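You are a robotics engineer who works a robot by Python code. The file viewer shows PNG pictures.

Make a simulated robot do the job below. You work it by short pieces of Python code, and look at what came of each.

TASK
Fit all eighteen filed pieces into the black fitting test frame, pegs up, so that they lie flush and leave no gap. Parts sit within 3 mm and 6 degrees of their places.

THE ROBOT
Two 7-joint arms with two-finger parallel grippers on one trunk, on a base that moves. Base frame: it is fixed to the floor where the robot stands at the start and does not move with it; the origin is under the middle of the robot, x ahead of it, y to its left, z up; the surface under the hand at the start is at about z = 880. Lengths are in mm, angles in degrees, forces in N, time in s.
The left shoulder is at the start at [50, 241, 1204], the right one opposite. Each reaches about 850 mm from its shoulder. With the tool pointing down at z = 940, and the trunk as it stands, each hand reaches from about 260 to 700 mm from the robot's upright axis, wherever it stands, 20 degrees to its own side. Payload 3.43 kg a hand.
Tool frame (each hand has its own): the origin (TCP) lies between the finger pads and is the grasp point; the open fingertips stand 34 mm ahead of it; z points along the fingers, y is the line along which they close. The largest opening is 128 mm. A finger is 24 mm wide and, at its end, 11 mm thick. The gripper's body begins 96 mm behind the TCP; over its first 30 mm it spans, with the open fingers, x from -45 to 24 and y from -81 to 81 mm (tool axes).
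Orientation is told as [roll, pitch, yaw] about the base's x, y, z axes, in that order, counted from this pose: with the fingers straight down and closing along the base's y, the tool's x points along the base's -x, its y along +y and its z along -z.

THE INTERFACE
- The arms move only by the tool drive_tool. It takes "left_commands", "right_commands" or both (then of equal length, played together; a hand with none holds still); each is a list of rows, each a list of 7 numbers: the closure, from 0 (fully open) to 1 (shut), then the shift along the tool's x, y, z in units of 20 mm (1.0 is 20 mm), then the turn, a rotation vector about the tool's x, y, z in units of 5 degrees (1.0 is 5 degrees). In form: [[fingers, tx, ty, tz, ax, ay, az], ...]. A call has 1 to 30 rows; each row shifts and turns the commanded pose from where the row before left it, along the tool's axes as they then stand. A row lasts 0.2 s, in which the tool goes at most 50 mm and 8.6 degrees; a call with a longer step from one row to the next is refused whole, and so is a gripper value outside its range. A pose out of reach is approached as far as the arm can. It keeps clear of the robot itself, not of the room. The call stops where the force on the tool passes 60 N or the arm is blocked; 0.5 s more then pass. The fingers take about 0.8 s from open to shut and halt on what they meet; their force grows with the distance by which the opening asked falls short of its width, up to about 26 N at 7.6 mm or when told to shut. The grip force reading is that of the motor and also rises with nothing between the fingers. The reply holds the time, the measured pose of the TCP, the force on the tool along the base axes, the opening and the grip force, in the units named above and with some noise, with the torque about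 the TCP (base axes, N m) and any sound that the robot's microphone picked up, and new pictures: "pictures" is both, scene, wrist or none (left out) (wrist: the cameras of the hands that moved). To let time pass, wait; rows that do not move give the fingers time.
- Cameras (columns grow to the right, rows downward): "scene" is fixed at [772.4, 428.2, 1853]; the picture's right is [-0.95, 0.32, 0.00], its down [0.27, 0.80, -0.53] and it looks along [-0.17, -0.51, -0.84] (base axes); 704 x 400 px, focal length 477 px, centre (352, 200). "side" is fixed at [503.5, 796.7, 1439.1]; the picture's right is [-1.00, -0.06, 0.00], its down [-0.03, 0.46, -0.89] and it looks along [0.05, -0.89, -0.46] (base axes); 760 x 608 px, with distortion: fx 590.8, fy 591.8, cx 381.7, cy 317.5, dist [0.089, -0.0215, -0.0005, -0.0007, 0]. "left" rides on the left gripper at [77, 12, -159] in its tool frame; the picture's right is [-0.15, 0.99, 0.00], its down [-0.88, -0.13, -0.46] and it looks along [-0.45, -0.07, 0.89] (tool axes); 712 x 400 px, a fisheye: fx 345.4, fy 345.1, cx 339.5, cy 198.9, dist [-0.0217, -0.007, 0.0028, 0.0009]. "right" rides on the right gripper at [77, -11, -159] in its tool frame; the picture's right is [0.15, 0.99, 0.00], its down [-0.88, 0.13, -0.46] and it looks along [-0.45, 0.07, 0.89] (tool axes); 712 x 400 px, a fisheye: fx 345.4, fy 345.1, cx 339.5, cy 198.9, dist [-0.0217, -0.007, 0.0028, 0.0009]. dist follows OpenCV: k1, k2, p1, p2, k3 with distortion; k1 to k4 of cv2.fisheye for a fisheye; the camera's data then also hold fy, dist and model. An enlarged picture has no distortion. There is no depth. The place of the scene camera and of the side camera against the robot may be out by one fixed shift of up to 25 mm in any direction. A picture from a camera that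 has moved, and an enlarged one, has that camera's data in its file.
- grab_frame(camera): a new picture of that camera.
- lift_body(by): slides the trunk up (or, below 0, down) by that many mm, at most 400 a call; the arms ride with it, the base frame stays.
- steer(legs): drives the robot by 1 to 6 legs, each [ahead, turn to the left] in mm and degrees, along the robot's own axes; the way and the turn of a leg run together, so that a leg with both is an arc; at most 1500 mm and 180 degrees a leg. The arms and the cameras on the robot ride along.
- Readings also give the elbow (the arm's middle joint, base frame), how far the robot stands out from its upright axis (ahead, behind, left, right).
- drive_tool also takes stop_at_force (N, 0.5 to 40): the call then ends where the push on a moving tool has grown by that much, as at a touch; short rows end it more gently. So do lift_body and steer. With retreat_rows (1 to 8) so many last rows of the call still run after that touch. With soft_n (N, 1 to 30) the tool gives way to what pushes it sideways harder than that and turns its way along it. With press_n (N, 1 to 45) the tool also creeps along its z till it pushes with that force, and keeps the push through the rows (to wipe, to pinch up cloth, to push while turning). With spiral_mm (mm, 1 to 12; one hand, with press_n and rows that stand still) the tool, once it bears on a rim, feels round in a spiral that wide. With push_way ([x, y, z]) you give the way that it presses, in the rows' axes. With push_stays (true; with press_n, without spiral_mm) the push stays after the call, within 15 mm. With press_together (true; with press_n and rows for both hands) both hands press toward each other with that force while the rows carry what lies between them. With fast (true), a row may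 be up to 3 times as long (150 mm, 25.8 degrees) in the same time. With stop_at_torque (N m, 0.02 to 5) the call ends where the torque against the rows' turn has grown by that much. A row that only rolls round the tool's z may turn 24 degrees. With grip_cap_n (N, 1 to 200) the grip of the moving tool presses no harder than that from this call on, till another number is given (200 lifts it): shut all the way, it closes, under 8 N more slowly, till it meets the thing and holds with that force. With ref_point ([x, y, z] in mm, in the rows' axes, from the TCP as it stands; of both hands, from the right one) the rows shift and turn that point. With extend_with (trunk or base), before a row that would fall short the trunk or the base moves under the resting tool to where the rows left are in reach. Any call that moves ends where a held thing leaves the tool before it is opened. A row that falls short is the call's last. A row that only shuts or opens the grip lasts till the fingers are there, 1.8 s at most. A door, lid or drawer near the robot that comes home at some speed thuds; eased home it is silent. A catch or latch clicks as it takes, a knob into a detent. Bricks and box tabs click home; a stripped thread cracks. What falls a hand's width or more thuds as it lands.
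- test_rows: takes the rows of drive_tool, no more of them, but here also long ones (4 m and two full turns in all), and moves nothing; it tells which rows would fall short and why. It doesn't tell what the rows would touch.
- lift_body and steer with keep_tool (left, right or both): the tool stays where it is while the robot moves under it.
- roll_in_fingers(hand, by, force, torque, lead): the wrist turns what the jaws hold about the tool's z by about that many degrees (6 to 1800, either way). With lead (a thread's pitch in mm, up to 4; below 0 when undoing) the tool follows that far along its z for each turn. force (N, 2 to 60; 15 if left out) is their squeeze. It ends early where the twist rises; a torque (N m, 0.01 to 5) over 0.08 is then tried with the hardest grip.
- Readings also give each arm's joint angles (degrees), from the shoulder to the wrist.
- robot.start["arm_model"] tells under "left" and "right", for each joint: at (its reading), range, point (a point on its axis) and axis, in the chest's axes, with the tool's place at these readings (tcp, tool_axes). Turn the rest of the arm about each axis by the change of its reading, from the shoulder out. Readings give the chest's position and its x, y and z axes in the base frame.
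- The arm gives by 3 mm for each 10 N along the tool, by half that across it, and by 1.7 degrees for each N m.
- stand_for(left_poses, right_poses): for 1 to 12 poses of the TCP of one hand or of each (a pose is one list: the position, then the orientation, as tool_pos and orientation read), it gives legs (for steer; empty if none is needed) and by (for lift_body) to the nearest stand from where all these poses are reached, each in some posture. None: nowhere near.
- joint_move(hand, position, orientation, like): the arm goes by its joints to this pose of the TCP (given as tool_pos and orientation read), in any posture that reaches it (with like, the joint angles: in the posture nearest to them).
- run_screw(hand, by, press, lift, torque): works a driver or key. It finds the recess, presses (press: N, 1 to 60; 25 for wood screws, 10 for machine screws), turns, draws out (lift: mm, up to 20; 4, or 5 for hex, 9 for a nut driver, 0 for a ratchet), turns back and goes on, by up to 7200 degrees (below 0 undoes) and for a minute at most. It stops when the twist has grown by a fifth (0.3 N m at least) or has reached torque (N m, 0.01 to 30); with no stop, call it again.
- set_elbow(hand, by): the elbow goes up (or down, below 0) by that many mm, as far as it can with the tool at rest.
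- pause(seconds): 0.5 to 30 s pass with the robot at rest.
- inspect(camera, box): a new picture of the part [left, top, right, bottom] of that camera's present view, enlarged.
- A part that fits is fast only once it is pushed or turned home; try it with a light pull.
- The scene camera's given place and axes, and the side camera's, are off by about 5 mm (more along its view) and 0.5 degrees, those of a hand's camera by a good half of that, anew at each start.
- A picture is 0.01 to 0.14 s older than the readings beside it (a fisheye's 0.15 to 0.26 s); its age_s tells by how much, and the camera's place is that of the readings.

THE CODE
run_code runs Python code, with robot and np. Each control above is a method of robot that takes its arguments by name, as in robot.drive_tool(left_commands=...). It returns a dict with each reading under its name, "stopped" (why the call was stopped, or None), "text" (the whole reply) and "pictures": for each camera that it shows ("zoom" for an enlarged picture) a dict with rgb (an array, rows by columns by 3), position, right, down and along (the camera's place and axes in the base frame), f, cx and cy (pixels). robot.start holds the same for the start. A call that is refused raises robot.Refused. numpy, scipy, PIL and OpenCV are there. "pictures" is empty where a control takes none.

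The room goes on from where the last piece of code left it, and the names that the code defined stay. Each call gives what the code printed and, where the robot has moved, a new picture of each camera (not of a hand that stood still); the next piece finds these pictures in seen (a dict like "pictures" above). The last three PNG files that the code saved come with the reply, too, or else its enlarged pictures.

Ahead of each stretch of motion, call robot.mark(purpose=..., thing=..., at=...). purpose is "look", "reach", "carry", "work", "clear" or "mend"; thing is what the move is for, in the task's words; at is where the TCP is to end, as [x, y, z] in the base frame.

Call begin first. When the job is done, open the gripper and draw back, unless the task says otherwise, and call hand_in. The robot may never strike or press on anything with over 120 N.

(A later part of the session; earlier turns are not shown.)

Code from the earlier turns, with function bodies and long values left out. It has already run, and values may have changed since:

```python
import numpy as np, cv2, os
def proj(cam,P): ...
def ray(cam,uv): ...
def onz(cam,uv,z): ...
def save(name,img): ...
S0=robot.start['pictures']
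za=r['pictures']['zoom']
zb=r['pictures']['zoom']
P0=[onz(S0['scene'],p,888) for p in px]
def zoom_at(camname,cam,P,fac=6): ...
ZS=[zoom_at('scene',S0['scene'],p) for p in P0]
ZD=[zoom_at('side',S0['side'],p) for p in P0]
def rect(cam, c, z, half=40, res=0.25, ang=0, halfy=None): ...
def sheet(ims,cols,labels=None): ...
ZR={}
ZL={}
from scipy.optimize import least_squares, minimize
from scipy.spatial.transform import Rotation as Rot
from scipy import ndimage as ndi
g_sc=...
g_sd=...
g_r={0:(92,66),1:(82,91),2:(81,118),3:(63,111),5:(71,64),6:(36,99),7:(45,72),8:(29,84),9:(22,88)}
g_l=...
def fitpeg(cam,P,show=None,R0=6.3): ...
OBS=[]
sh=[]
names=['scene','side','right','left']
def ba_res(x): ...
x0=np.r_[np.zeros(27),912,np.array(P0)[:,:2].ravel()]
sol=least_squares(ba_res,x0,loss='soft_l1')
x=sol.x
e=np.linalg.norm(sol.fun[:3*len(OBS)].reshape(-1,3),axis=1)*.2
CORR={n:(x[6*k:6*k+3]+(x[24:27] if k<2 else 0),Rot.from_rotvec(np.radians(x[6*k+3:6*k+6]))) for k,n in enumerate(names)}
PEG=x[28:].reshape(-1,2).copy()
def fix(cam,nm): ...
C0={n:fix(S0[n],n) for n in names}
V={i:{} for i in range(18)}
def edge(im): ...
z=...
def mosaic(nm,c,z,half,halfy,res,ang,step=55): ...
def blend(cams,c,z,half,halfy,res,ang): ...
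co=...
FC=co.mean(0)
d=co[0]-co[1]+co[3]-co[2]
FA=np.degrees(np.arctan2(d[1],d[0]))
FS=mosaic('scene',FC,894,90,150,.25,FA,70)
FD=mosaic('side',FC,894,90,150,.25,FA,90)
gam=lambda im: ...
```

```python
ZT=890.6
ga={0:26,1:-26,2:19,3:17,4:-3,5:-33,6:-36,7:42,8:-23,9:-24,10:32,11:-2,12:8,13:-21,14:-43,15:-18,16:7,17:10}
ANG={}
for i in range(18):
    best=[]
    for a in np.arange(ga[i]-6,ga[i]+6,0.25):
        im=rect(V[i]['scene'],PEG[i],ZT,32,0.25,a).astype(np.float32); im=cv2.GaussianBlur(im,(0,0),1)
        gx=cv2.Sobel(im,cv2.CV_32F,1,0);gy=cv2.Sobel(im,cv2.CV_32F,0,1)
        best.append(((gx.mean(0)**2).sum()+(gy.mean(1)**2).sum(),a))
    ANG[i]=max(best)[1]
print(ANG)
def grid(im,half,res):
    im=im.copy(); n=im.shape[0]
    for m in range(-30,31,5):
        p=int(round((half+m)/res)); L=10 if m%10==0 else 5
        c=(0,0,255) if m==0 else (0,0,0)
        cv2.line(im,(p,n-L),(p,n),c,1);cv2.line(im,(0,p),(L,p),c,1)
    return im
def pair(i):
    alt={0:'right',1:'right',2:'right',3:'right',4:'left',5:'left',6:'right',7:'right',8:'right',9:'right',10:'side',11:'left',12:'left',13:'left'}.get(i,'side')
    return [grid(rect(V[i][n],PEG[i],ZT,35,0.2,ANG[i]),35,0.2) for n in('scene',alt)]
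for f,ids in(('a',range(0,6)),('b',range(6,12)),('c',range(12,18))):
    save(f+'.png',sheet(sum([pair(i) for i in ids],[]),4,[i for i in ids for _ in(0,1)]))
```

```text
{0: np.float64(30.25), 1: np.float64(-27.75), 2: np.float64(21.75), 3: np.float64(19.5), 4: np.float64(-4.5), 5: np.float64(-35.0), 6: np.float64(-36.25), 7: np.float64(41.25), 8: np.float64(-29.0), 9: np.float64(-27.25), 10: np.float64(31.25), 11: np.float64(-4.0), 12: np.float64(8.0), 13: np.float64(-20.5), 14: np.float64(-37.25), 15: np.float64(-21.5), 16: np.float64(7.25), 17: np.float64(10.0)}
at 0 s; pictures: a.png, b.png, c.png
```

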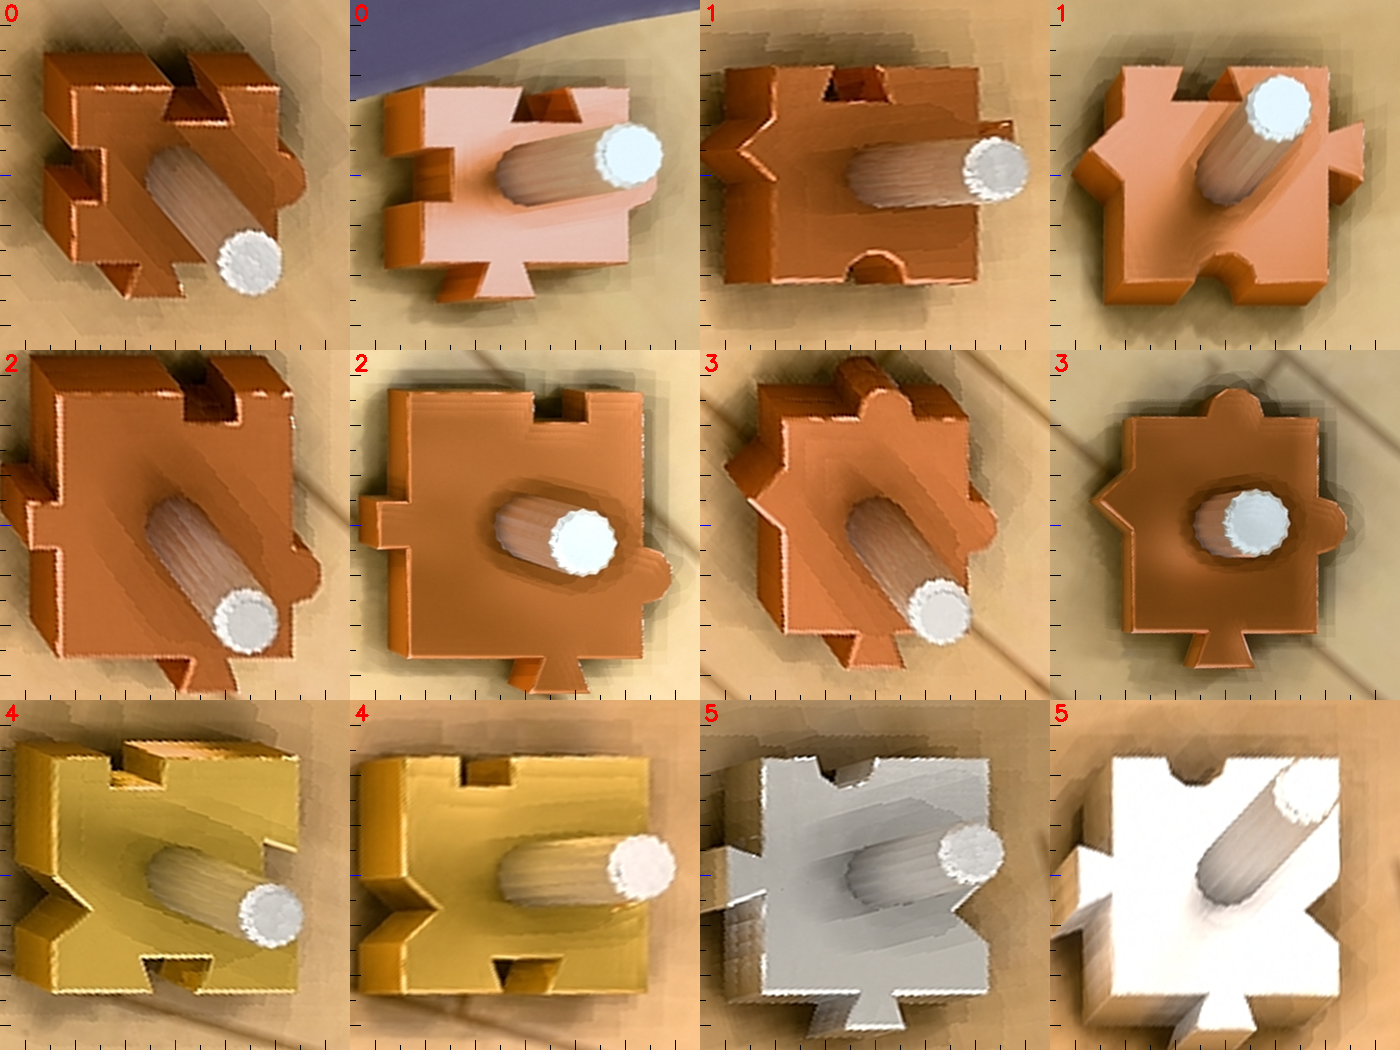

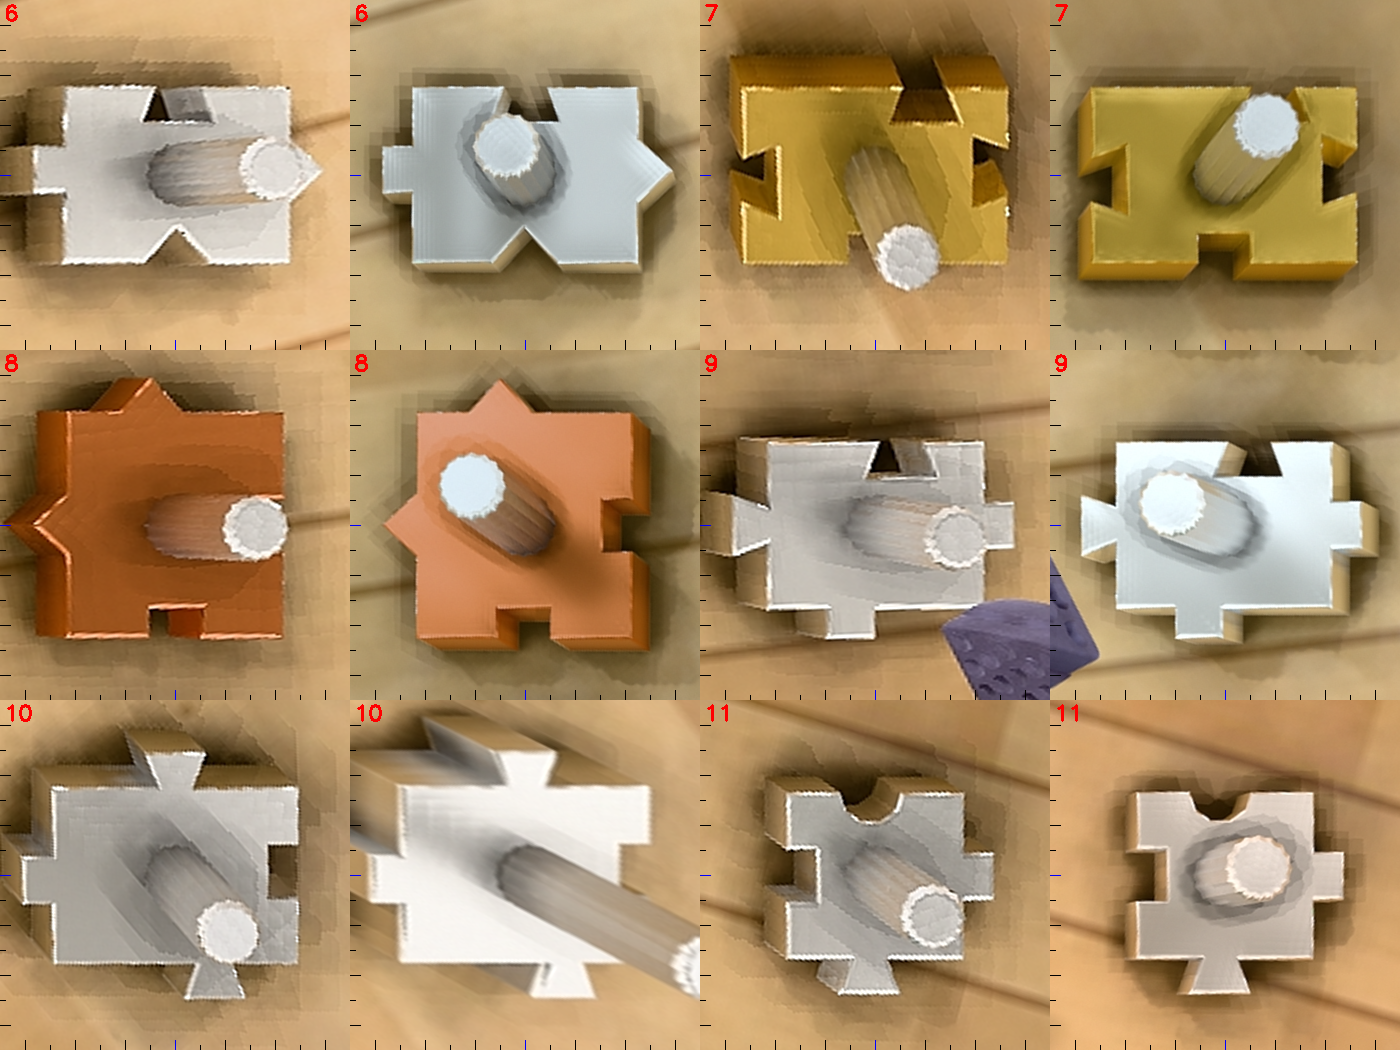

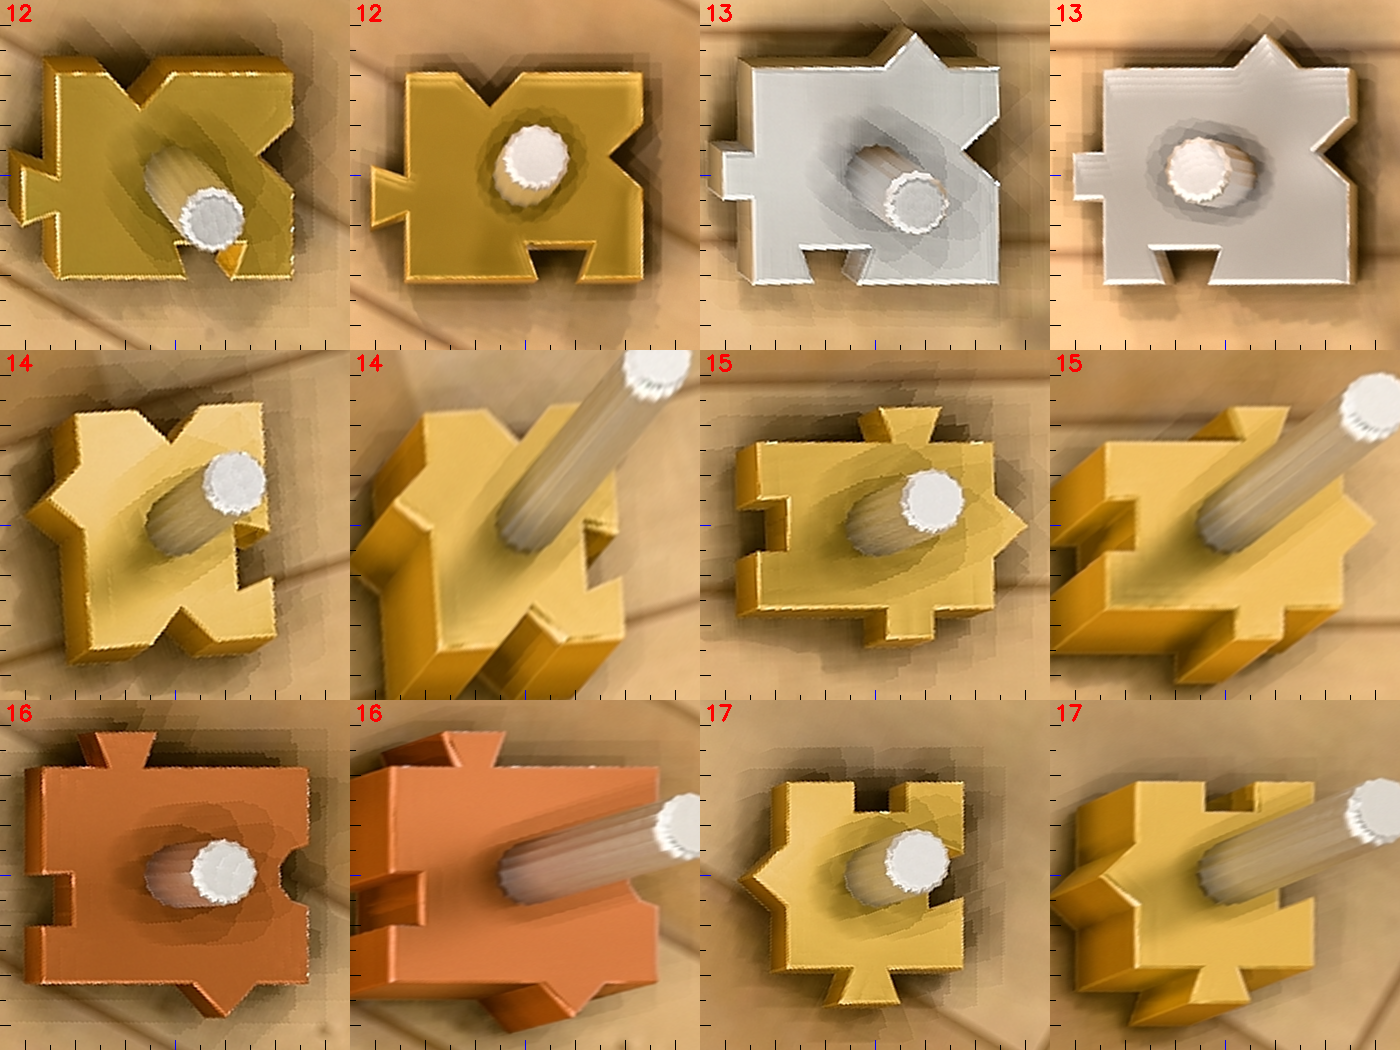

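```python
# w,h, edges top,right,bottom,left: (type, +1 tab/-1 notch, offset along image X (top,bottom) or Y up (left,right))
PD={0:(41,35,[('D',-1,4),('R',1,-1),('D',1,-4),('S',-1,0)]),
1:(41,43,[('D',-1,-4),('D',1,5),('R',-1,0),('V',1,5)]),
2:(47,53,[('S',-1,7),('R',1,-10),('D',1,7),('S',1,0)]),
3:(37,43,[('R',1,2),('R',1,0),('D',1,0),('V',1,5)]),
4:(49,47,[('S',-1,-8),('D',-1,0),('D',-1,0),('V',-1,-7)]),
5:(45,47,[('R',-1,-6),('V',-1,-7),('D',1,0),('D',1,0)]),
6:(45,35,[('D',-1,0),('V',1,0),('V',-1,0),('S',1,1)]),
7:(53,35,[('D',-1,10),('D',-1,1),('S',-1,0),('D',-1,-1)]),
8:(43,45,[('V',1,-5),('S',-1,0),('S',-1,0),('V',1,0)]),
9:(43,33,[('D',-1,5),('S',1,0),('S',1,-5),('D',1,0)]),
10:(49,35,[('D',1,0),('S',-1,1),('D',1,8),('S',1,-1)]),
11:(35,33,[('R',-1,-1),('S',1,0),('D',1,-1),('S',-1,0)]),
12:(47,41,[('V',-1,-7),('V',-1,4),('D',-1,7),('D',1,-4)]),
13:(49,43,[('V',1,8),('V',-1,5),('D',-1,-8),('S',1,0)]),
14:(37,47,[('V',-1,0),('D',-1,-7),('V',-1,0),('V',1,7)]),
15:(47,33,[('D',1,7),('V',1,0),('S',1,7),('S',-1,0)]),
16:(53,43,[('D',1,-10),('R',-1,0),('V',1,10),('S',-1,-5)]),
17:(35,37,[('S',-1,1),('D',-1,0),('D',1,-1),('V',1,0)])}
ANG[14]=-33.2
def rot90(p): # ccw
    w,h,(t,r,b,l)=p
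    return (h,w,[(r[0],r[1],-r[2]),(b[0],b[1],b[2]),(l[0],l[1],-l[2]),(t[0],t[1],t[2])])
CW=[41,33,53,37,49,45]; RH=[47,35,43]
FT=[('V',-1,-4),('V',1,0),('R',1,10),('V',-1,0),('S',-1,-8),('R',-1,-6)]
FB=[('R',-1,0),('D',1,0),('V',1,10),('R',1,-2),('V',1,-8),('S',-1,0)]
FL=[('V',-1,-7),('S',-1,0),('V',1,5)]; FR=[('V',-1,-7),('V',1,1),('V',1,5)]
cand={}
for r_ in range(3):
    for c_ in range(6):
        cand[r_,c_]=[]
        for i,p in PD.items():
            for k in range(4):
                if p[:2]==(CW[c_],RH[r_]): cand[r_,c_].append((i,k,p))
                p=rot90(p)
def cost(a,b): return (a[:2]!=b[:2])*100+abs(a[2]-b[2])
neg=lambda e:(e[0],-e[1],e[2])
SOL={}
for r_ in range(3):
    for c_ in range(6):
        sc=[]
        for i,k,p in cand[r_,c_]:
            e=p[2]; s=cost(e[0],FT[c_] if r_==0 else neg(SOL[r_-1,c_][2][2][2]))+cost(e[3],FL[r_] if c_==0 else neg(SOL[r_,c_-1][2][2][1]))
            if r_==2: s+=cost(e[2],FB[c_])
            if c_==5: s+=cost(e[1],FR[r_])
            sc.append(s)
        SOL[r_,c_]=cand[r_,c_][int(np.argmin(sc))]; i,k,p=SOL[r_,c_]
        print((r_,c_),i,k,sc,p,'turn',round((FA+90*k-ANG[i]+180)%360-180,1))
for p in[(510,380),(490,230),(470,70),(165,370),(205,200),(248,10),(513,397),(158,386)]: print(p,onz(C0['scene'],p,880.6).round(0))
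r=robot.inspect(camera='side', box=[480,250,760,608]);r=robot.inspect(camera='scene', box=[440,100,704,400])
```

```text
(0, 0) 12 1 [0, 200] (41, 47, [('V', -1, -4), ('D', -1, 7), ('D', 1, 4), ('V', -1, -7)]) turn 71.7
(0, 1) 15 1 [0, 214] (33, 47, [('V', 1, 0), ('S', 1, 7), ('S', -1, 0), ('D', 1, 7)]) turn 101.2
(0, 2) 2 1 [0, 224] (53, 47, [('R', 1, 10), ('D', 1, 7), ('S', 1, 0), ('S', -1, 7)]) turn 58.0
(0, 3) 14 2 [100, 0] (37, 47, [('V', -1, 0), ('V', 1, -7), ('V', -1, 0), ('D', -1, 7)]) turn -157.1
(0, 4) 4 0 [0, 215] (49, 47, [('S', -1, -8), ('D', -1, 0), ('D', -1, 0), ('V', -1, -7)]) turn -5.8
(0, 5) 5 0 [0, 320] (45, 47, [('R', -1, -6), ('V', -1, -7), ('D', 1, 0), ('D', 1, 0)]) turn 24.7
(1, 0) 0 0 [0, 201] (41, 35, [('D', -1, 4), ('R', 1, -1), ('D', 1, -4), ('S', -1, 0)]) turn -40.5
(1, 1) 11 1 [0, 202] (33, 35, [('S', 1, 0), ('D', 1, -1), ('S', -1, 0), ('R', -1, -1)]) turn 83.7
(1, 2) 7 2 [110, 0] (53, 35, [('S', -1, 0), ('D', -1, 1), ('D', -1, -10), ('D', -1, -1)]) turn 128.5
(1, 3) 17 3 [200, 0] (37, 35, [('V', 1, 0), ('S', -1, -1), ('D', -1, 0), ('D', 1, 1)]) turn -110.3
(1, 4) 10 0 [0, 108] (49, 35, [('D', 1, 0), ('S', -1, 1), ('D', 1, 8), ('S', 1, -1)]) turn -41.5
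(1, 5) 6 0 [1, 303] (45, 35, [('D', -1, 0), ('V', 1, 0), ('V', -1, 0), ('S', 1, 1)]) turn 26.0
(2, 0) 1 0 [0, 318] (41, 43, [('D', -1, -4), ('D', 1, 5), ('R', -1, 0), ('V', 1, 5)]) turn 17.5
(2, 1) 9 1 [0, 300] (33, 43, [('S', 1, 0), ('S', 1, -5), ('D', 1, 0), ('D', -1, 5)]) turn 107.0
(2, 2) 16 0 [0, 305] (53, 43, [('D', 1, -10), ('R', -1, 0), ('V', 1, 10), ('S', -1, -5)]) turn -17.5
(2, 3) 3 2 [309, 0] (37, 43, [('D', 1, 0), ('V', 1, -5), ('R', 1, -2), ('R', 1, 0)]) turn 150.2
(2, 4) 13 2 [305, 0] (49, 43, [('D', -1, 8), ('S', 1, 0), ('V', 1, -8), ('V', -1, -5)]) turn -169.8
(2, 5) 8 3 [410, 0] (45, 43, [('V', 1, 0), ('V', 1, 5), ('S', -1, 0), ('S', -1, 0)]) turn -71.3
(510, 380) [419. 360. 881.]
(490, 230) [302.  50. 881.]
(470, 70) [ 113. -439.  881.]
(165, 370) [1054.  125.  881.]
(205, 200) [ 913. -243.  881.]
(248, 10) [ 664. -910.  881.]
(513, 397) [428. 389. 881.]
(158, 386) [1070.  151.  881.]
at 0 s; pictures: 155_zoom.png, 156_zoom.png
```

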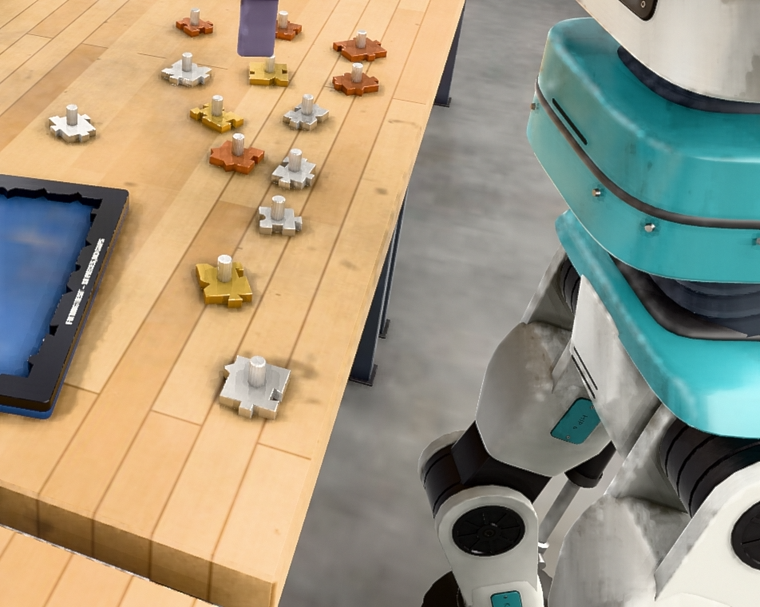

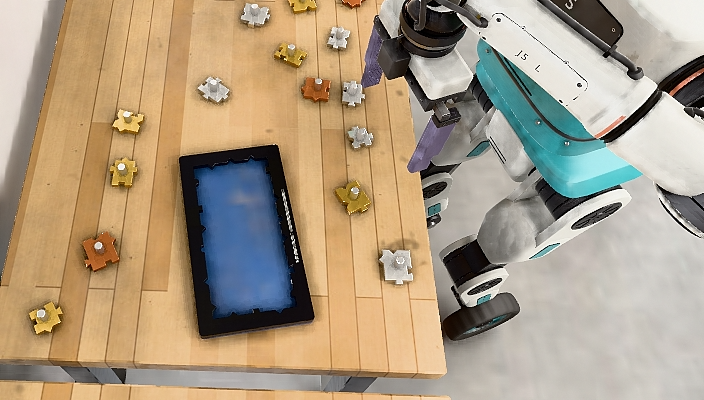

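```python
b1=fix(robot.inspect(camera='side', box=[560,240,760,400])['pictures']['zoom'],'side')
b2=fix(robot.inspect(camera='side', box=[500,370,760,608])['pictures']['zoom'],'side')
b3=fix(robot.inspect(camera='scene', box=[480,110,704,270])['pictures']['zoom'],'scene')
b4=fix(robot.inspect(camera='scene', box=[380,230,660,400])['pictures']['zoom'],'scene')
b5=fix(robot.inspect(camera='right', box=[340,0,700,150])['pictures']['zoom'],'right')
save('a.png',np.hstack([b1['rgb'][:607],b2['rgb'][:607]])); save('b.png',np.vstack([b3['rgb'],b4['rgb']])); save('c.png',b5['rgb'])
print([b['rgb'].shape for b in(b1,b2,b3,b4,b5)])
for i in (14,15,16,17,0,2):
    for h in('left','right'):
        try:
            r=robot.stand_for(**{h+'_poses':[[*PEG[i],930,0,0,0]]}); print(i,h,r['text'])
        except Exception as e: print(i,h,e)
```

```text
[(607, 760, 3), (607, 760, 3), (400, 704, 3), (400, 704, 3), (712, 712, 3)]
14 left legs: [[0.0, 45.0], [106.1, 0.0], [0.0, -135.0]]
by: 0.0
14 right legs: [[0.0, 45.0], [106.1, 0.0], [0.0, 15.0]]
by: 0.0
15 left legs: [[0.0, 45.0], [106.1, 0.0], [0.0, -135.0]]
by: 0.0
15 right legs: [[0.0, 45.0], [106.1, 0.0], [0.0, 15.0]]
by: 0.0
16 left legs: [[0.0, 45.0], [106.1, 0.0], [0.0, -135.0]]
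by: 0.0
16 right legs: [[0.0, 45.0], [106.1, 0.0], [0.0, 15.0]]
by: 0.0
17 left legs: None
by: None
17 right legs: None
by: None
0 left legs: [[0.0, 78.7], [-382.4, 0.0], [0.0, -108.7]]
by: 0.0
0 right legs: []
by: 0.0
2 left legs: [[0.0, 78.7], [-382.4, 0.0], [0.0, -78.7]]
by: 0.0
2 right legs: []
by: 0.0
at 0 s; pictures: scene, side, a.png, b.png, c.png
```

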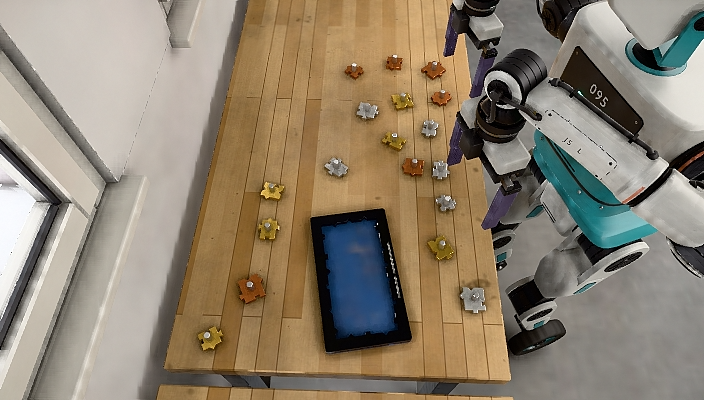

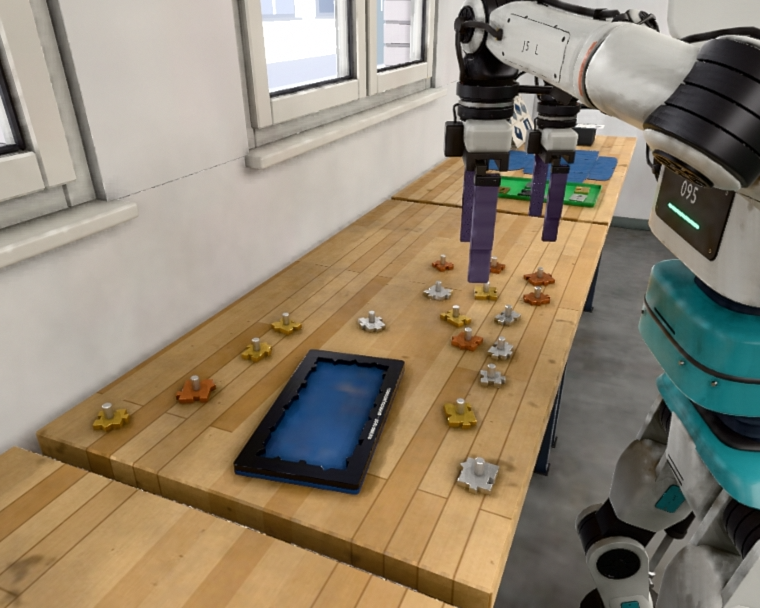

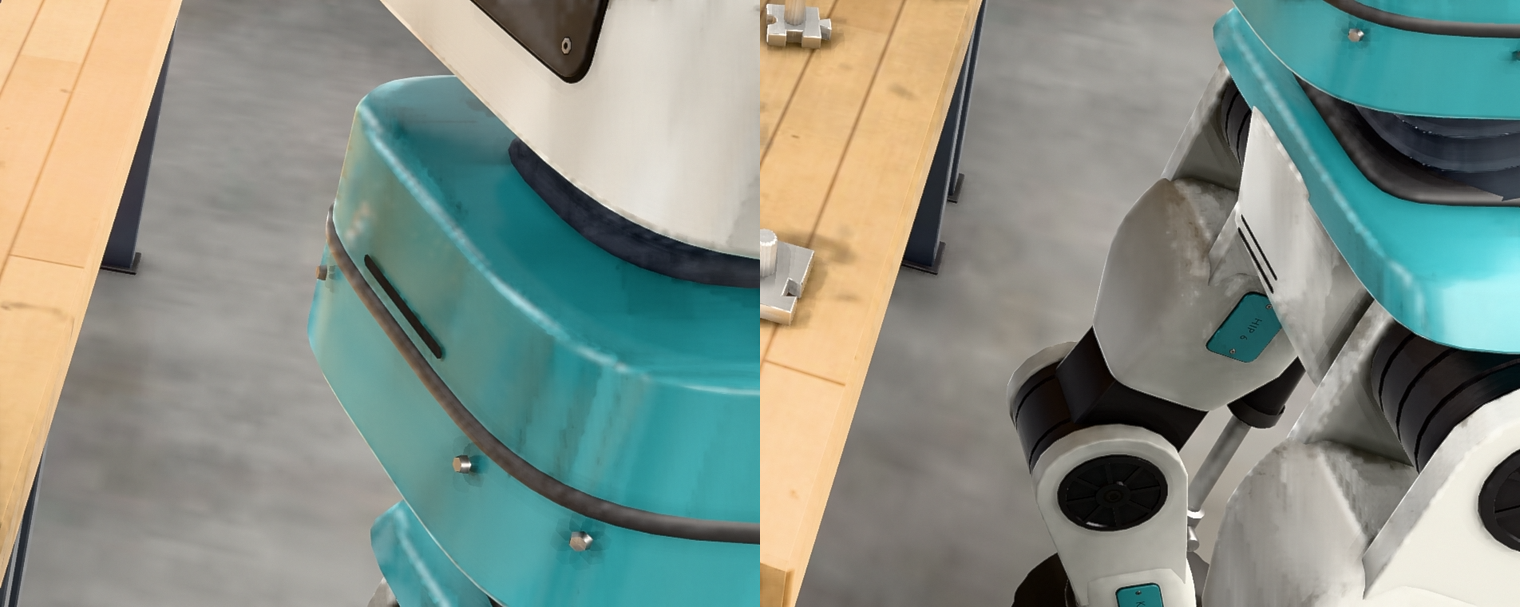

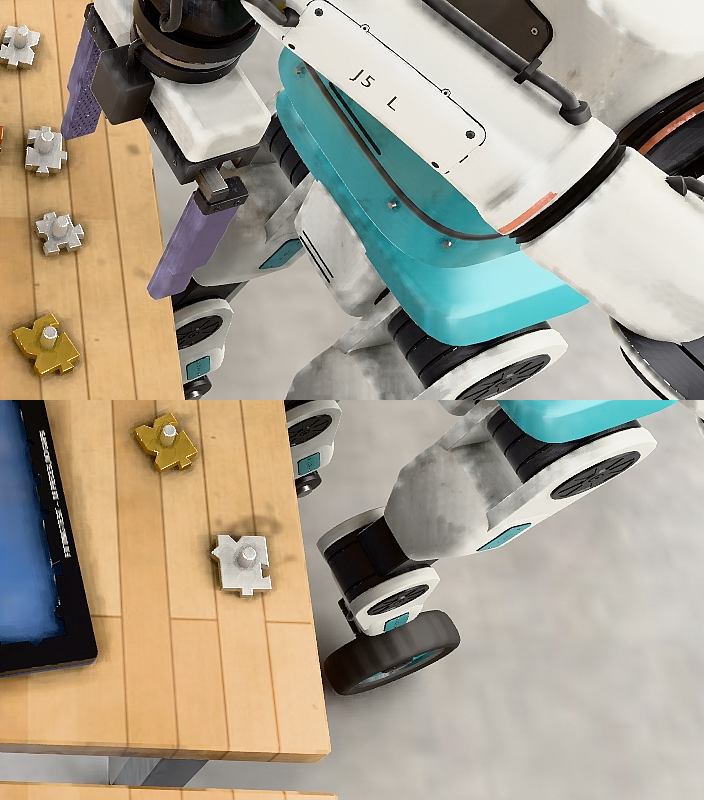

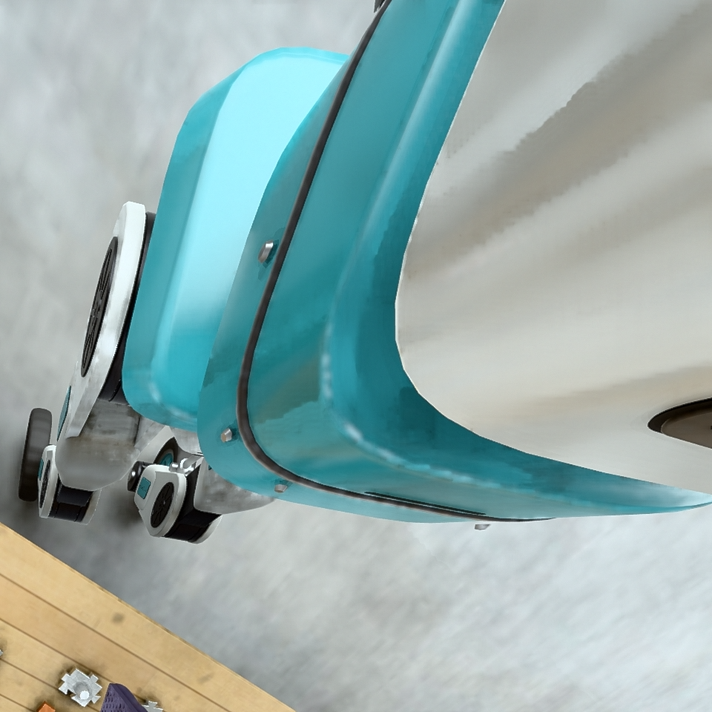

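```python
def tri(obs):
    A=np.zeros((3,3));b=np.zeros(3)
    for cam,uv in obs:
        d=ray(cam,uv);M=np.eye(3)-np.outer(d,d);A+=M;b+=M@cam['position']
    p=np.linalg.solve(A,b); return p.round(1),[np.linalg.norm(np.cross(p-c['position'],ray(c,uv))).round(1) for c,uv in obs]
print('bolt LF',tri([(b1,(462,465)),(b3,(392,205)),(b5,(482,526))]))
print('bolt L',tri([(b1,(581,541)),(b3,(447,244))]))
print('bolt RF',tri([(b1,(320,273)),(b3,(300,73)),(b5,(281,487))]))
print('knee R inner',tri([(b2,(352,497)),(b3,(200,330))]))
print('hip corner',tri([(b2,(660,290)),(b3,(440,310))]))
print('belly low corner',tri([(b2,(610,115)),(b3,(440,268))]))
print('slit',tri([(b2,(510,292)),(b3,(328,283))]))
# silhouettes: belly's lower front edge for some heights
for z in(860,880,900,920): print(z,onz(b1,(400,500),z).round(0),onz(b1,(312,345),z).round(0),onz(b3,(370,225),z).round(0),onz(b5,(400,521),z).round(0),onz(b5,(205,455),z).round(0))
print('wheel',onz(b4,(392,270),100).round(0),onz(b4,(325,280),100).round(0),onz(b4,(460,235),100).round(0))
print('table leg',onz(b2,(165,272),0).round(0),onz(b2,(195,200),0).round(0),onz(b1,(120,272),0).round(0))
print('leg near',[onz(b4,(130,385),z).round(0) for z in(800,600,400,0)])
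```

```text
bolt LF (array([ 138.5,   77.1, 1002.5]), [np.float64(0.2), np.float64(0.4), np.float64(0.5)])
bolt L (array([ 115.9,  125.1, 1002.2]), [np.float64(0.1), np.float64(0.1)])
bolt RF (array([ 138.3,  -75.9, 1002. ]), [np.float64(1.5), np.float64(1.7), np.float64(0.8)])
knee R inner (array([ 74.1, -73.7, 433. ]), [np.float64(6.0), np.float64(6.0)])
hip corner (array([ 38.3, 125.2, 835.1]), [np.float64(1.2), np.float64(1.2)])
belly low corner (array([ 97.3, 125.9, 952.9]), [np.float64(0.4), np.float64(0.4)])
slit (array([ 65.3,  30.7, 743.3]), [np.float64(0.1), np.float64(0.1)])
860 [  59. -124.  860.] [  51. -276.  860.] [ 66.  30. 860.] [116. 163. 860.] [ 92. -69. 860.]
880 [ 74. -92. 880.] [  67. -239.  880.] [ 80.  38. 880.] [120. 143. 880.] [ 97. -79. 880.]
900 [ 90. -61. 900.] [  83. -202.  900.] [ 94.  46. 900.] [124. 122. 900.] [103. -88. 900.]
920 [105. -29. 920.] [  98. -165.  920.] [108.  54. 920.] [128. 102. 920.] [108. -97. 920.]
wheel [-17. 218. 100.] [ 88. 198. 100.] [-147.  204.  100.]
table leg [  40. -803.    0.] [ -30. -955.    0.] [ -430. -2067.     0.]
leg near [array([569., 321., 800.]), array([530., 298., 600.]), array([492., 276., 400.]), array([415., 231.,   0.])]
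at 0 s; pictures: none, as the robot has not moved
```

```python
ims=[rect(V[i][n],PEG[i],ZT,33,0.1,ANG[i]) for i,n in((12,'left'),(3,'right'),(11,'left'),(13,'left'))]
save('a.png',sheet(ims,2,[12,3,11,13]))
print({k:v for k,v in robot.start.items() if k not in('pictures','arm_model','text')})
```

```text
{'stopped': None, 't': 0.0, 'left_tool_pos': [433.6, 80.6, 1184.9], 'left_orientation': [0.0, 0.0, 0.1], 'left_wrist_force': [-0.6, -0.9, -0.2], 'left_ft_torque': [0.01, 0.01, 0.01], 'left_opening': 127.9, 'left_gripper_force': 0.1, 'left_joint angles': [124.8, 22.7, -97.1, 87.4, 121.7, -98.0, 65.1], 'left_elbow': [293.6, 340.0, 1370.9], 'right_tool_pos': [277.4, -249.5, 1117.2], 'right_orientation': [0.0, -0.1, 0.0], 'right_wrist_force': [-1.0, -0.3, -0.2], 'right_ft_torque': [-0.01, 0.0, -0.01], 'right_opening': 127.8, 'right_gripper_force': 0.0, 'right_joint angles': [-13.3, 122.3, 41.2, 134.7, 129.1, -84.0, 58.2], 'right_elbow': [105.8, -494.3, 1370.6], 'trunk travel left (down, up)': [-375.0, 26.0], 'robot x, y, heading': [-0.3, -1.4, -0.0], 'stands out': [478.0, 280.0, 406.0, 566.0], 'chest position': [0.4, 0.4, 1204.1], 'chest axes': [[1.0, 0.0, 0.0], [0.0, 1.0, 0.0], [0.0, 0.0, 1.0]]}
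at 0 s; pictures: a.png
```

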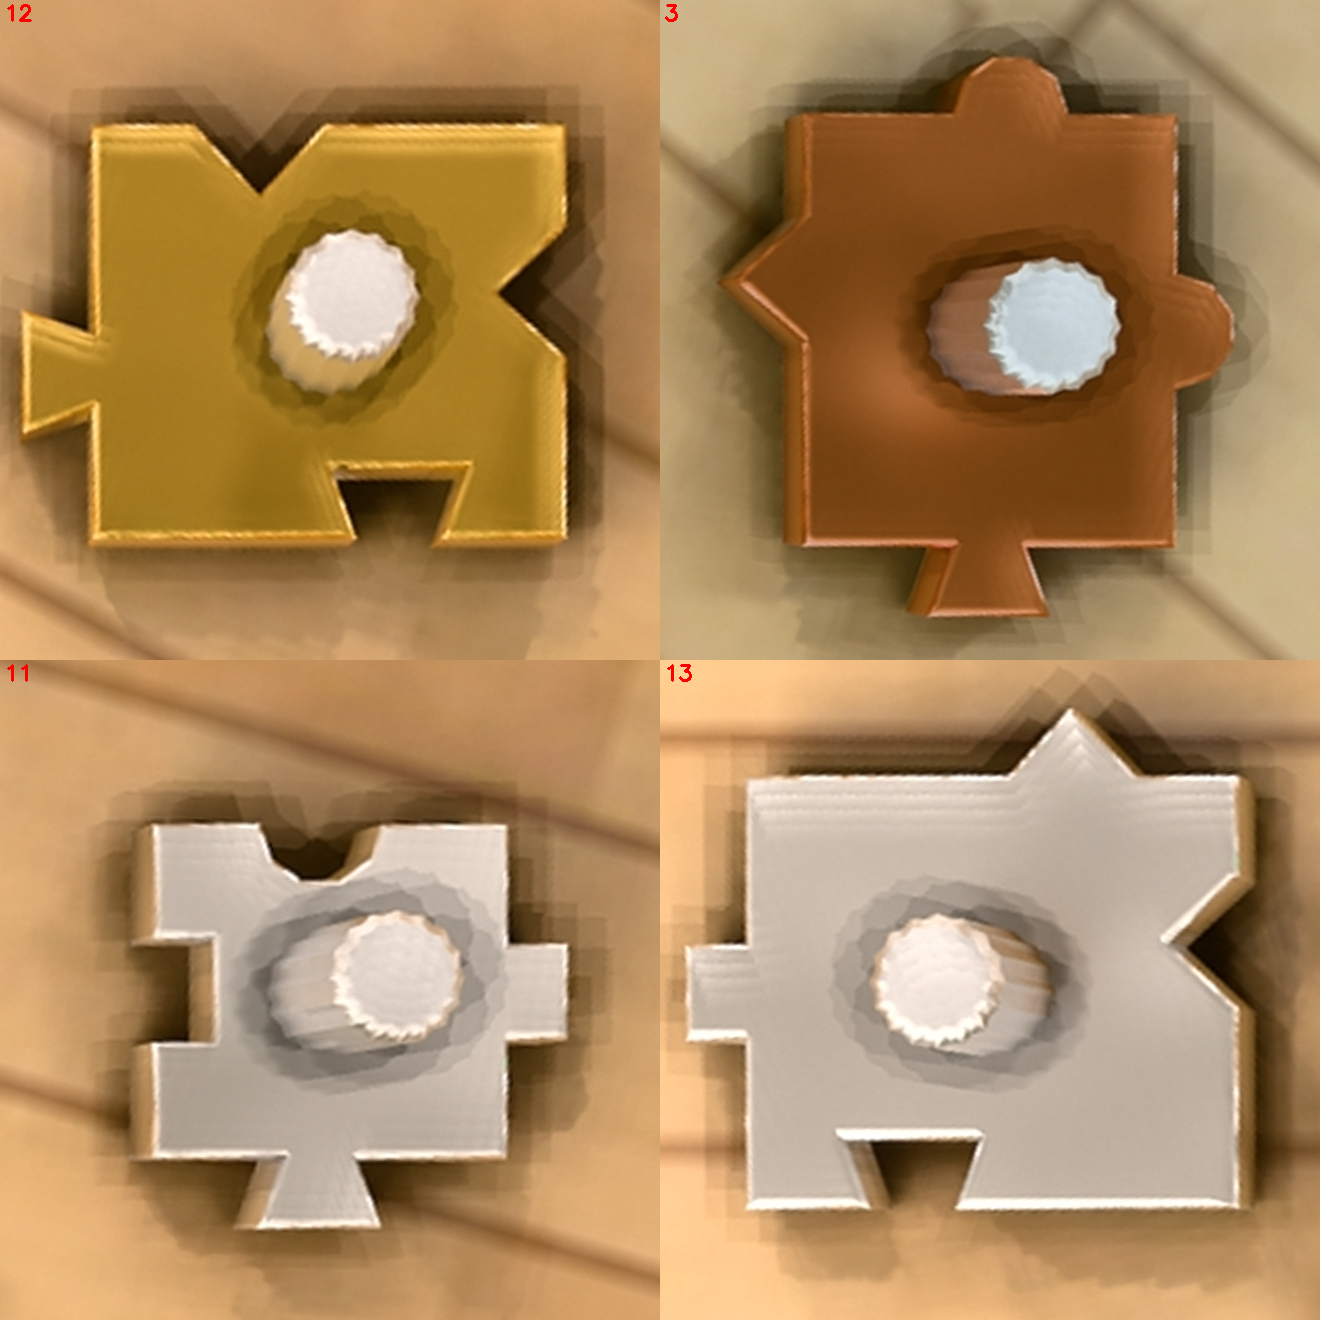

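```python
CWn=np.array([42,34,54,38,50,46.]); RHn=np.array([48,36,44.])
SHP={'S':[(-5,0),(-5,6),(5,6),(5,0)],'D':[(-4,0),(-6.5,7),(6.5,7),(4,0)],'V':[(-6.5,0),(0,7),(6.5,0)],
     'R':[(-6*np.cos(a),6*np.sin(a)) for a in np.radians(np.arange(0,181,36))]}
def outline(w,h,E):
    # E: lists of features for top,right,bottom,left ; returns ccw polygon in (lx,ly)
    pts=[]
    for e,(c,t,n,sg) in zip((E[2],E[1],E[0],E[3]),(((-w/2,-h/2),(1,0),(0,-1),1),((w/2,-h/2),(0,1),(1,0),1),((w/2,h/2),(-1,0),(0,1),-1),((-w/2,h/2),(0,-1),(-1,0),-1))):
        pts.append(np.array(c,float)); t=np.array(t,float);n=np.array(n,float); mid=n*np.array([w/2,h/2])
        for ty,s,o in sorted(e,key=lambda f:f[2]*sg):
            for a,b in SHP[ty]: pts.append(mid+t*(o*sg+a)+n*s*b)
    p=np.array(pts); return np.c_[p[:,1],-p[:,0]]
def offs(p,g):
    d=np.roll(p,-1,0)-p; d/=np.linalg.norm(d,axis=1)[:,None]; n=np.c_[d[:,1],-d[:,0]]; m=np.roll(n,1,0)
    return p+g*(n+m)/(1+(n*m).sum(1))[:,None]
CX=np.cumsum(CWn)-CWn/2-132; CY=64-(np.cumsum(RHn)-RHn/2)
CELL={};NOM={};POSE={};RC={}
for (r_,c_),(i,k,p) in SOL.items():
    e=list(p[2])
    if i==6: e[1]=('V',1,1)
    NOM[i]=outline(CWn[c_],RHn[r_],[[f] for f in e]); CELL[i]=np.array([CY[r_],-CX[c_]]); RC[i]=(r_,c_)
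    POSE[i]=np.array([*PEG[i],ZT,ANG[i]-90*k])
FNOM=outline(264,128,[[(f[0],f[1],f[2]+CX[c]) for c,f in enumerate(FT)],[(f[0],f[1],f[2]+CY[r]) for r,f in enumerate(FR)],[(f[0],f[1],f[2]+CX[c]) for c,f in enumerate(FB)],[(f[0],f[1],f[2]+CY[r]) for r,f in enumerate(FL)]])
def R2(a): a=np.radians(a); return np.array([[np.cos(a),-np.sin(a)],[np.sin(a),np.cos(a)]])
class Body:
    def __init__(s,poly,hole=False,th=10.,step=1.0):
        s.poly=poly; s.hole=hole; s.th=th
        s.res=0.2; s.ext=np.abs(poly).max(0)+(30 if hole else 8); n=(2*s.ext/s.res).astype(int)
        m=np.zeros((n[0],n[1]),np.uint8); cv2.fillPoly(m,[np.round(((poly+s.ext)/s.res)[:,::-1]*16).astype(np.int32)],1,shift=4)
        if hole: m=1-m; m[:30]=0;m[-30:]=0;m[:,:30]=0;m[:,-30:]=0
        s.sdf=(ndi.distance_transform_edt(1-m)-ndi.distance_transform_edt(m))*s.res
        P=[];N=[];K=[]
        for k,(a,b) in enumerate(zip(poly,np.roll(poly,-1,0))):
            L=np.linalg.norm(b-a); t=(b-a)/L; n_=max(1,int((L-1.6)/step)+1)
            for u in (np.linspace(1.0,L-1.0,n_) if n_>1 else [L/2]): P.append(a+t*u);N.append(np.array([t[1],-t[0]])*(-1 if hole else 1));K.append(k)
        s.P=np.array(P);s.N=np.array(N);s.K=np.array(K)
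    def dist(s,q):
        ij=(q+s.ext)/s.res
        return ndi.map_coordinates(s.sdf,[ij[...,0],ij[...,1]],order=1,cval=9.)
def hidden(Q,C,scene,marg=0.0):
    # Q world points; scene: list of (body,pose)
    h=np.zeros(len(Q),bool); d=C-Q
    for b,ps in scene:
        R=R2(ps[3])
        for z in np.linspace(ps[2]-b.th,ps[2],9):
            t=(z-Q[:,2])/d[:,2]; q=((Q+d*t[:,None])[:,:2]-ps[:2])@R
            h|=(z>Q[:,2]+0.6)&(b.dist(q)<marg)
        if not b.hole:
            for z in np.linspace(ps[2],ps[2]+22,12):
                t=(z-Q[:,2])/d[:,2]; q=((Q+d*t[:,None])[:,:2]-ps[:2])
                h|=(t>=-1e-6)&(np.linalg.norm(q,axis=1)<7.3)
    return h
def purple(c): return (c[...,2]>c[...,1]+6)&(c[...,0]>c[...,1]+1)&(c[...,2]>c[...,0]+4)&(c.max(-1)<215)
def find(cam,b,ps,scene,rng=1.0,mode='sil',extra=None):
    # returns local points, normals, level(0 top/1 bottom), rays of the found edges, strengths
    R=R2(ps[3]); P=b.P@R.T+ps[:2]; N=b.N@R.T; C=cam['position']
    f=((C[:2]-P)*N).sum(1)/(C[2]-ps[2])
    if mode=='sil': lev=(f>0).astype(int); ok=np.ones(len(P),bool) if not b.hole else f<0.0
    elif mode=='top': lev=np.zeros(len(P),int); ok=(f<0)|(f>0.1)
    elif mode=='topsil': lev=np.zeros(len(P),int); ok=f<0
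    elif mode=='crease': lev=np.zeros(len(P),int); ok=f>0.1
    Q=np.c_[P,ps[2]-lev*b.th]; N3=np.c_[N,np.zeros(len(N))]; T3=np.c_[-N[:,1],N[:,0],np.zeros(len(N))]
    ok&=~hidden(Q+N3*0.45,C,scene)
    if extra is not None: ok&=~extra(Q,C)
    s=np.arange(-rng-0.6,rng+0.601,0.05); tt=np.linspace(-0.45,0.45,5)
    G=Q[:,None,None]+N3[:,None,None]*s[None,:,None,None]+T3[:,None,None]*tt[None,None,:,None]
    uv=proj(cam,G).astype(np.float32); H,W=cam['rgb'].shape[:2]
    ok&=((uv[...,0]>1)&(uv[...,0]<W-2)&(uv[...,1]>1)&(uv[...,1]<H-2)).all((1,2))
    if ok.sum()==0: return None
    uv=uv[ok]; n=len(uv)
    pr=cv2.remap(cam['rgb'].astype(np.float32),uv[...,0].reshape(n,-1),uv[...,1].reshape(n,-1),cv2.INTER_CUBIC).reshape(n,len(s),5,3).mean(2)
    good=purple(pr).mean(1)<0.12
    g=np.linalg.norm(ndi.gaussian_filter1d(pr,2.0,axis=1,order=1),axis=2)/0.05
    gw=g*np.exp(-0.5*(s/(rng*0.9))**2)*(np.abs(s)<=rng); j=gw.argmax(1)
    for _ in range(4):
        ar=np.arange(n); j=np.clip(j+(g[ar,j+1]>g[ar,j]).astype(int)-(g[ar,j-1]>g[ar,j]).astype(int),1,len(s)-2)
    a_,b_,c_=g[ar,j-1],g[ar,j],g[ar,j+1]; good&=(b_>=a_)&(b_>=c_)&(b_>15)
    so=s[j]+0.05*0.5*(a_-c_)/np.minimum(a_-2*b_+c_,-1e-6)
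    F=Q[ok]+N3[ok]*so[:,None]; d=F-C
    idx=np.where(ok)[0][good]
    return dict(cam=cam,P=b.P[idx],N=b.N[idx],K=b.K[idx],lev=lev[idx],d=(d/np.linalg.norm(d,axis=1)[:,None])[good],w=np.minimum(b_[good]/80,1),C=C,F=F[good])
def resid(o,ps,th,g=0,sc=1):
    z=ps[2]-o['lev']*th; F=o['C']+o['d']*((z-o['C'][2])/o['d'][:,2])[:,None]
    q=(F[:,:2]-ps[:2])@R2(ps[3]); return ((q-o['P']*sc)*o['N']).sum(1)-g
def fit(cams,b,ps,others=(),free=(0,1,3),rngs=(1.5,0.8,0.5),mode='sil',extra=None,grow=False):
    ps=np.array(ps,float); free=list(free); g=0
    for rng in rngs:
        O=[o for o in(find(c,b,ps,[(b,ps)]+list(others),rng,mode,extra) for c in cams) if o is not None and len(o['P'])]
        def f(x):
            p=ps.copy();p[free]=x[:len(free)]
            return np.concatenate([resid(o,p,b.th,x[-1] if grow else 0)*o['w'] for o in O])
        s=least_squares(f,np.r_[ps[free],[0] if grow else []],loss='cauchy',f_scale=max(0.08,rng*0.15)); ps[free]=s.x[:len(free)]
    cov=np.linalg.pinv(s.jac.T@s.jac)*0.1**2
    return ps,dict(O=O,n=len(s.fun),med=float(np.median(np.abs(s.fun))),g=s.x[-1] if grow else 0,sd=np.sqrt(np.diag(cov)))
GAP=0.4
BOD={i:Body(offs(NOM[i],-GAP)) for i in range(18)}
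OO={}
for i in range(18):
    cams=[V[i][n] for n in V[i] if n!='side' or i>=10]
    p,inf=fit(cams,BOD[i],POSE[i],mode='top',rngs=(1.5,0.8))
    p,inf=fit(cams,BOD[i],p,mode='topsil',rngs=(0.7,0.5),grow=True); POSE[i]=p; OO[i]=inf['O']
    print(i,p.round(2),(p[:2]-PEG[i]).round(2),inf['n'],round(inf['med'],3),round(inf['g'],3))
def draw(cam,b,ps,half=33,res=0.15,ang=None,O=None,c=None,halfy=None,more=()):
    ang=ps[3] if ang is None else ang; c=ps if c is None else c; hy=half if halfy is None else halfy
    im=np.ascontiguousarray(rect(cam,c,ps[2],half,res,ang,halfy))
    def topx(P):
        d=P-cam['position']; F=cam['position']+d*((ps[2]-cam['position'][2])/d[:,2])[:,None]
        q=(F[:,:2]-c[:2])@R2(ang); return np.round(np.c_[(hy-q[:,1])/res-.5,(half-q[:,0])/res-.5]*16).astype(np.int32)
    for bb,pp,col in [(b,ps,(255,0,0))]+[(m[0],m[1],(255,255,0)) for m in more]:
        W=bb.poly@R2(pp[3]).T+pp[:2]
        cv2.polylines(im,[topx(np.c_[W,np.full(len(W),pp[2])])],True,col,1,cv2.LINE_AA,4)
    if O is not None:
        for o in O:
            if o['cam'] is cam:
                for p in topx(o['F']): cv2.circle(im,tuple(int(v) for v in p),20,(0,255,0),-1,cv2.LINE_AA,4)
    return im
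save('a.png',sheet([draw(V[i]['scene'],BOD[i],POSE[i],35,0.2,O=OO[i]) for i in range(9)],3))
save('b.png',sheet([draw(V[i]['scene'],BOD[i],POSE[i],35,0.2,O=OO[i]) for i in range(9,18)],3,range(9,18)))
FB_=Body(offs(FNOM,0.0),hole=True)
FP,inf=fit(FS+FD,FB_,[631.3,61.8,898.6,FA],free=(0,1,2,3),rngs=(2,1,0.6),mode='top',grow=True); print(FP,inf['n'],inf['med'],inf['g'])
```

```text
0 [ 435.31 -534.25  890.6    30.24] [ 0.09 -0.27] 230 0.097 -0.042
1 [ 313.3  -529.59  890.6   -28.12] [-0.06  0.04] 276 0.081 0.111
2 [ 217.14 -466.85  890.6   -68.37] [-0.05  0.18] 258 0.084 0.156
3 [ 241.47 -360.38  890.6  -160.63] [ 0.02 -0.08] 241 0.08 0.046
4 [ 346.79 -383.34  890.6    -4.64] [0.02 0.02] 251 0.074 0.085
5 [ 450.74 -381.02  890.6   -35.09] [-0.32  0.03] 273 0.091 0.072
6 [ 314.45 -269.4   890.6   -36.46] [-0.22 -0.11] 283 0.072 0.188
7 [ 419.46 -260.8   890.6  -138.8 ] [-0.18  0.03] 296 0.078 0.106
8 [ 402.28 -169.34  890.6  -299.17] [-0.09 -0.09] 271 0.093 0.023
9 [ 344.86 -138.55  890.6  -117.22] [-0.11  0.03] 281 0.06 0.194
10 [ 586.67 -228.32  890.6    31.12] [0.05 0.22] 193 0.097 0.297
11 [373.07 -44.53 890.6  -94.19] [-0.09 -0.02] 245 0.07 0.128
12 [431.37  57.26 890.6  -81.97] [-0.08 -0.04] 316 0.056 0.046
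13 [ 414.6   189.95  890.6  -200.46] [-0.22 -0.14] 336 0.1 0.022
14 [ 753.7  -211.14  890.6  -213.65] [-0.07  0.01] 179 0.069 0.103
15 [ 787.5  -110.76  890.6  -111.64] [-0.   -0.26] 176 0.081 -0.058
16 [854.91  15.72 890.6    7.11] [ 0.05 -0.19] 209 0.075 0.037
17 [ 958.26   93.7   890.6  -260.25] [ 0.05 -0.17] 137 0.058 0.028
[630.78024805  61.26969669 898.32706107 -10.27931433] 7669 0.09083269334699037 0.04982300749694605
at 0 s; pictures: a.png, b.png
```

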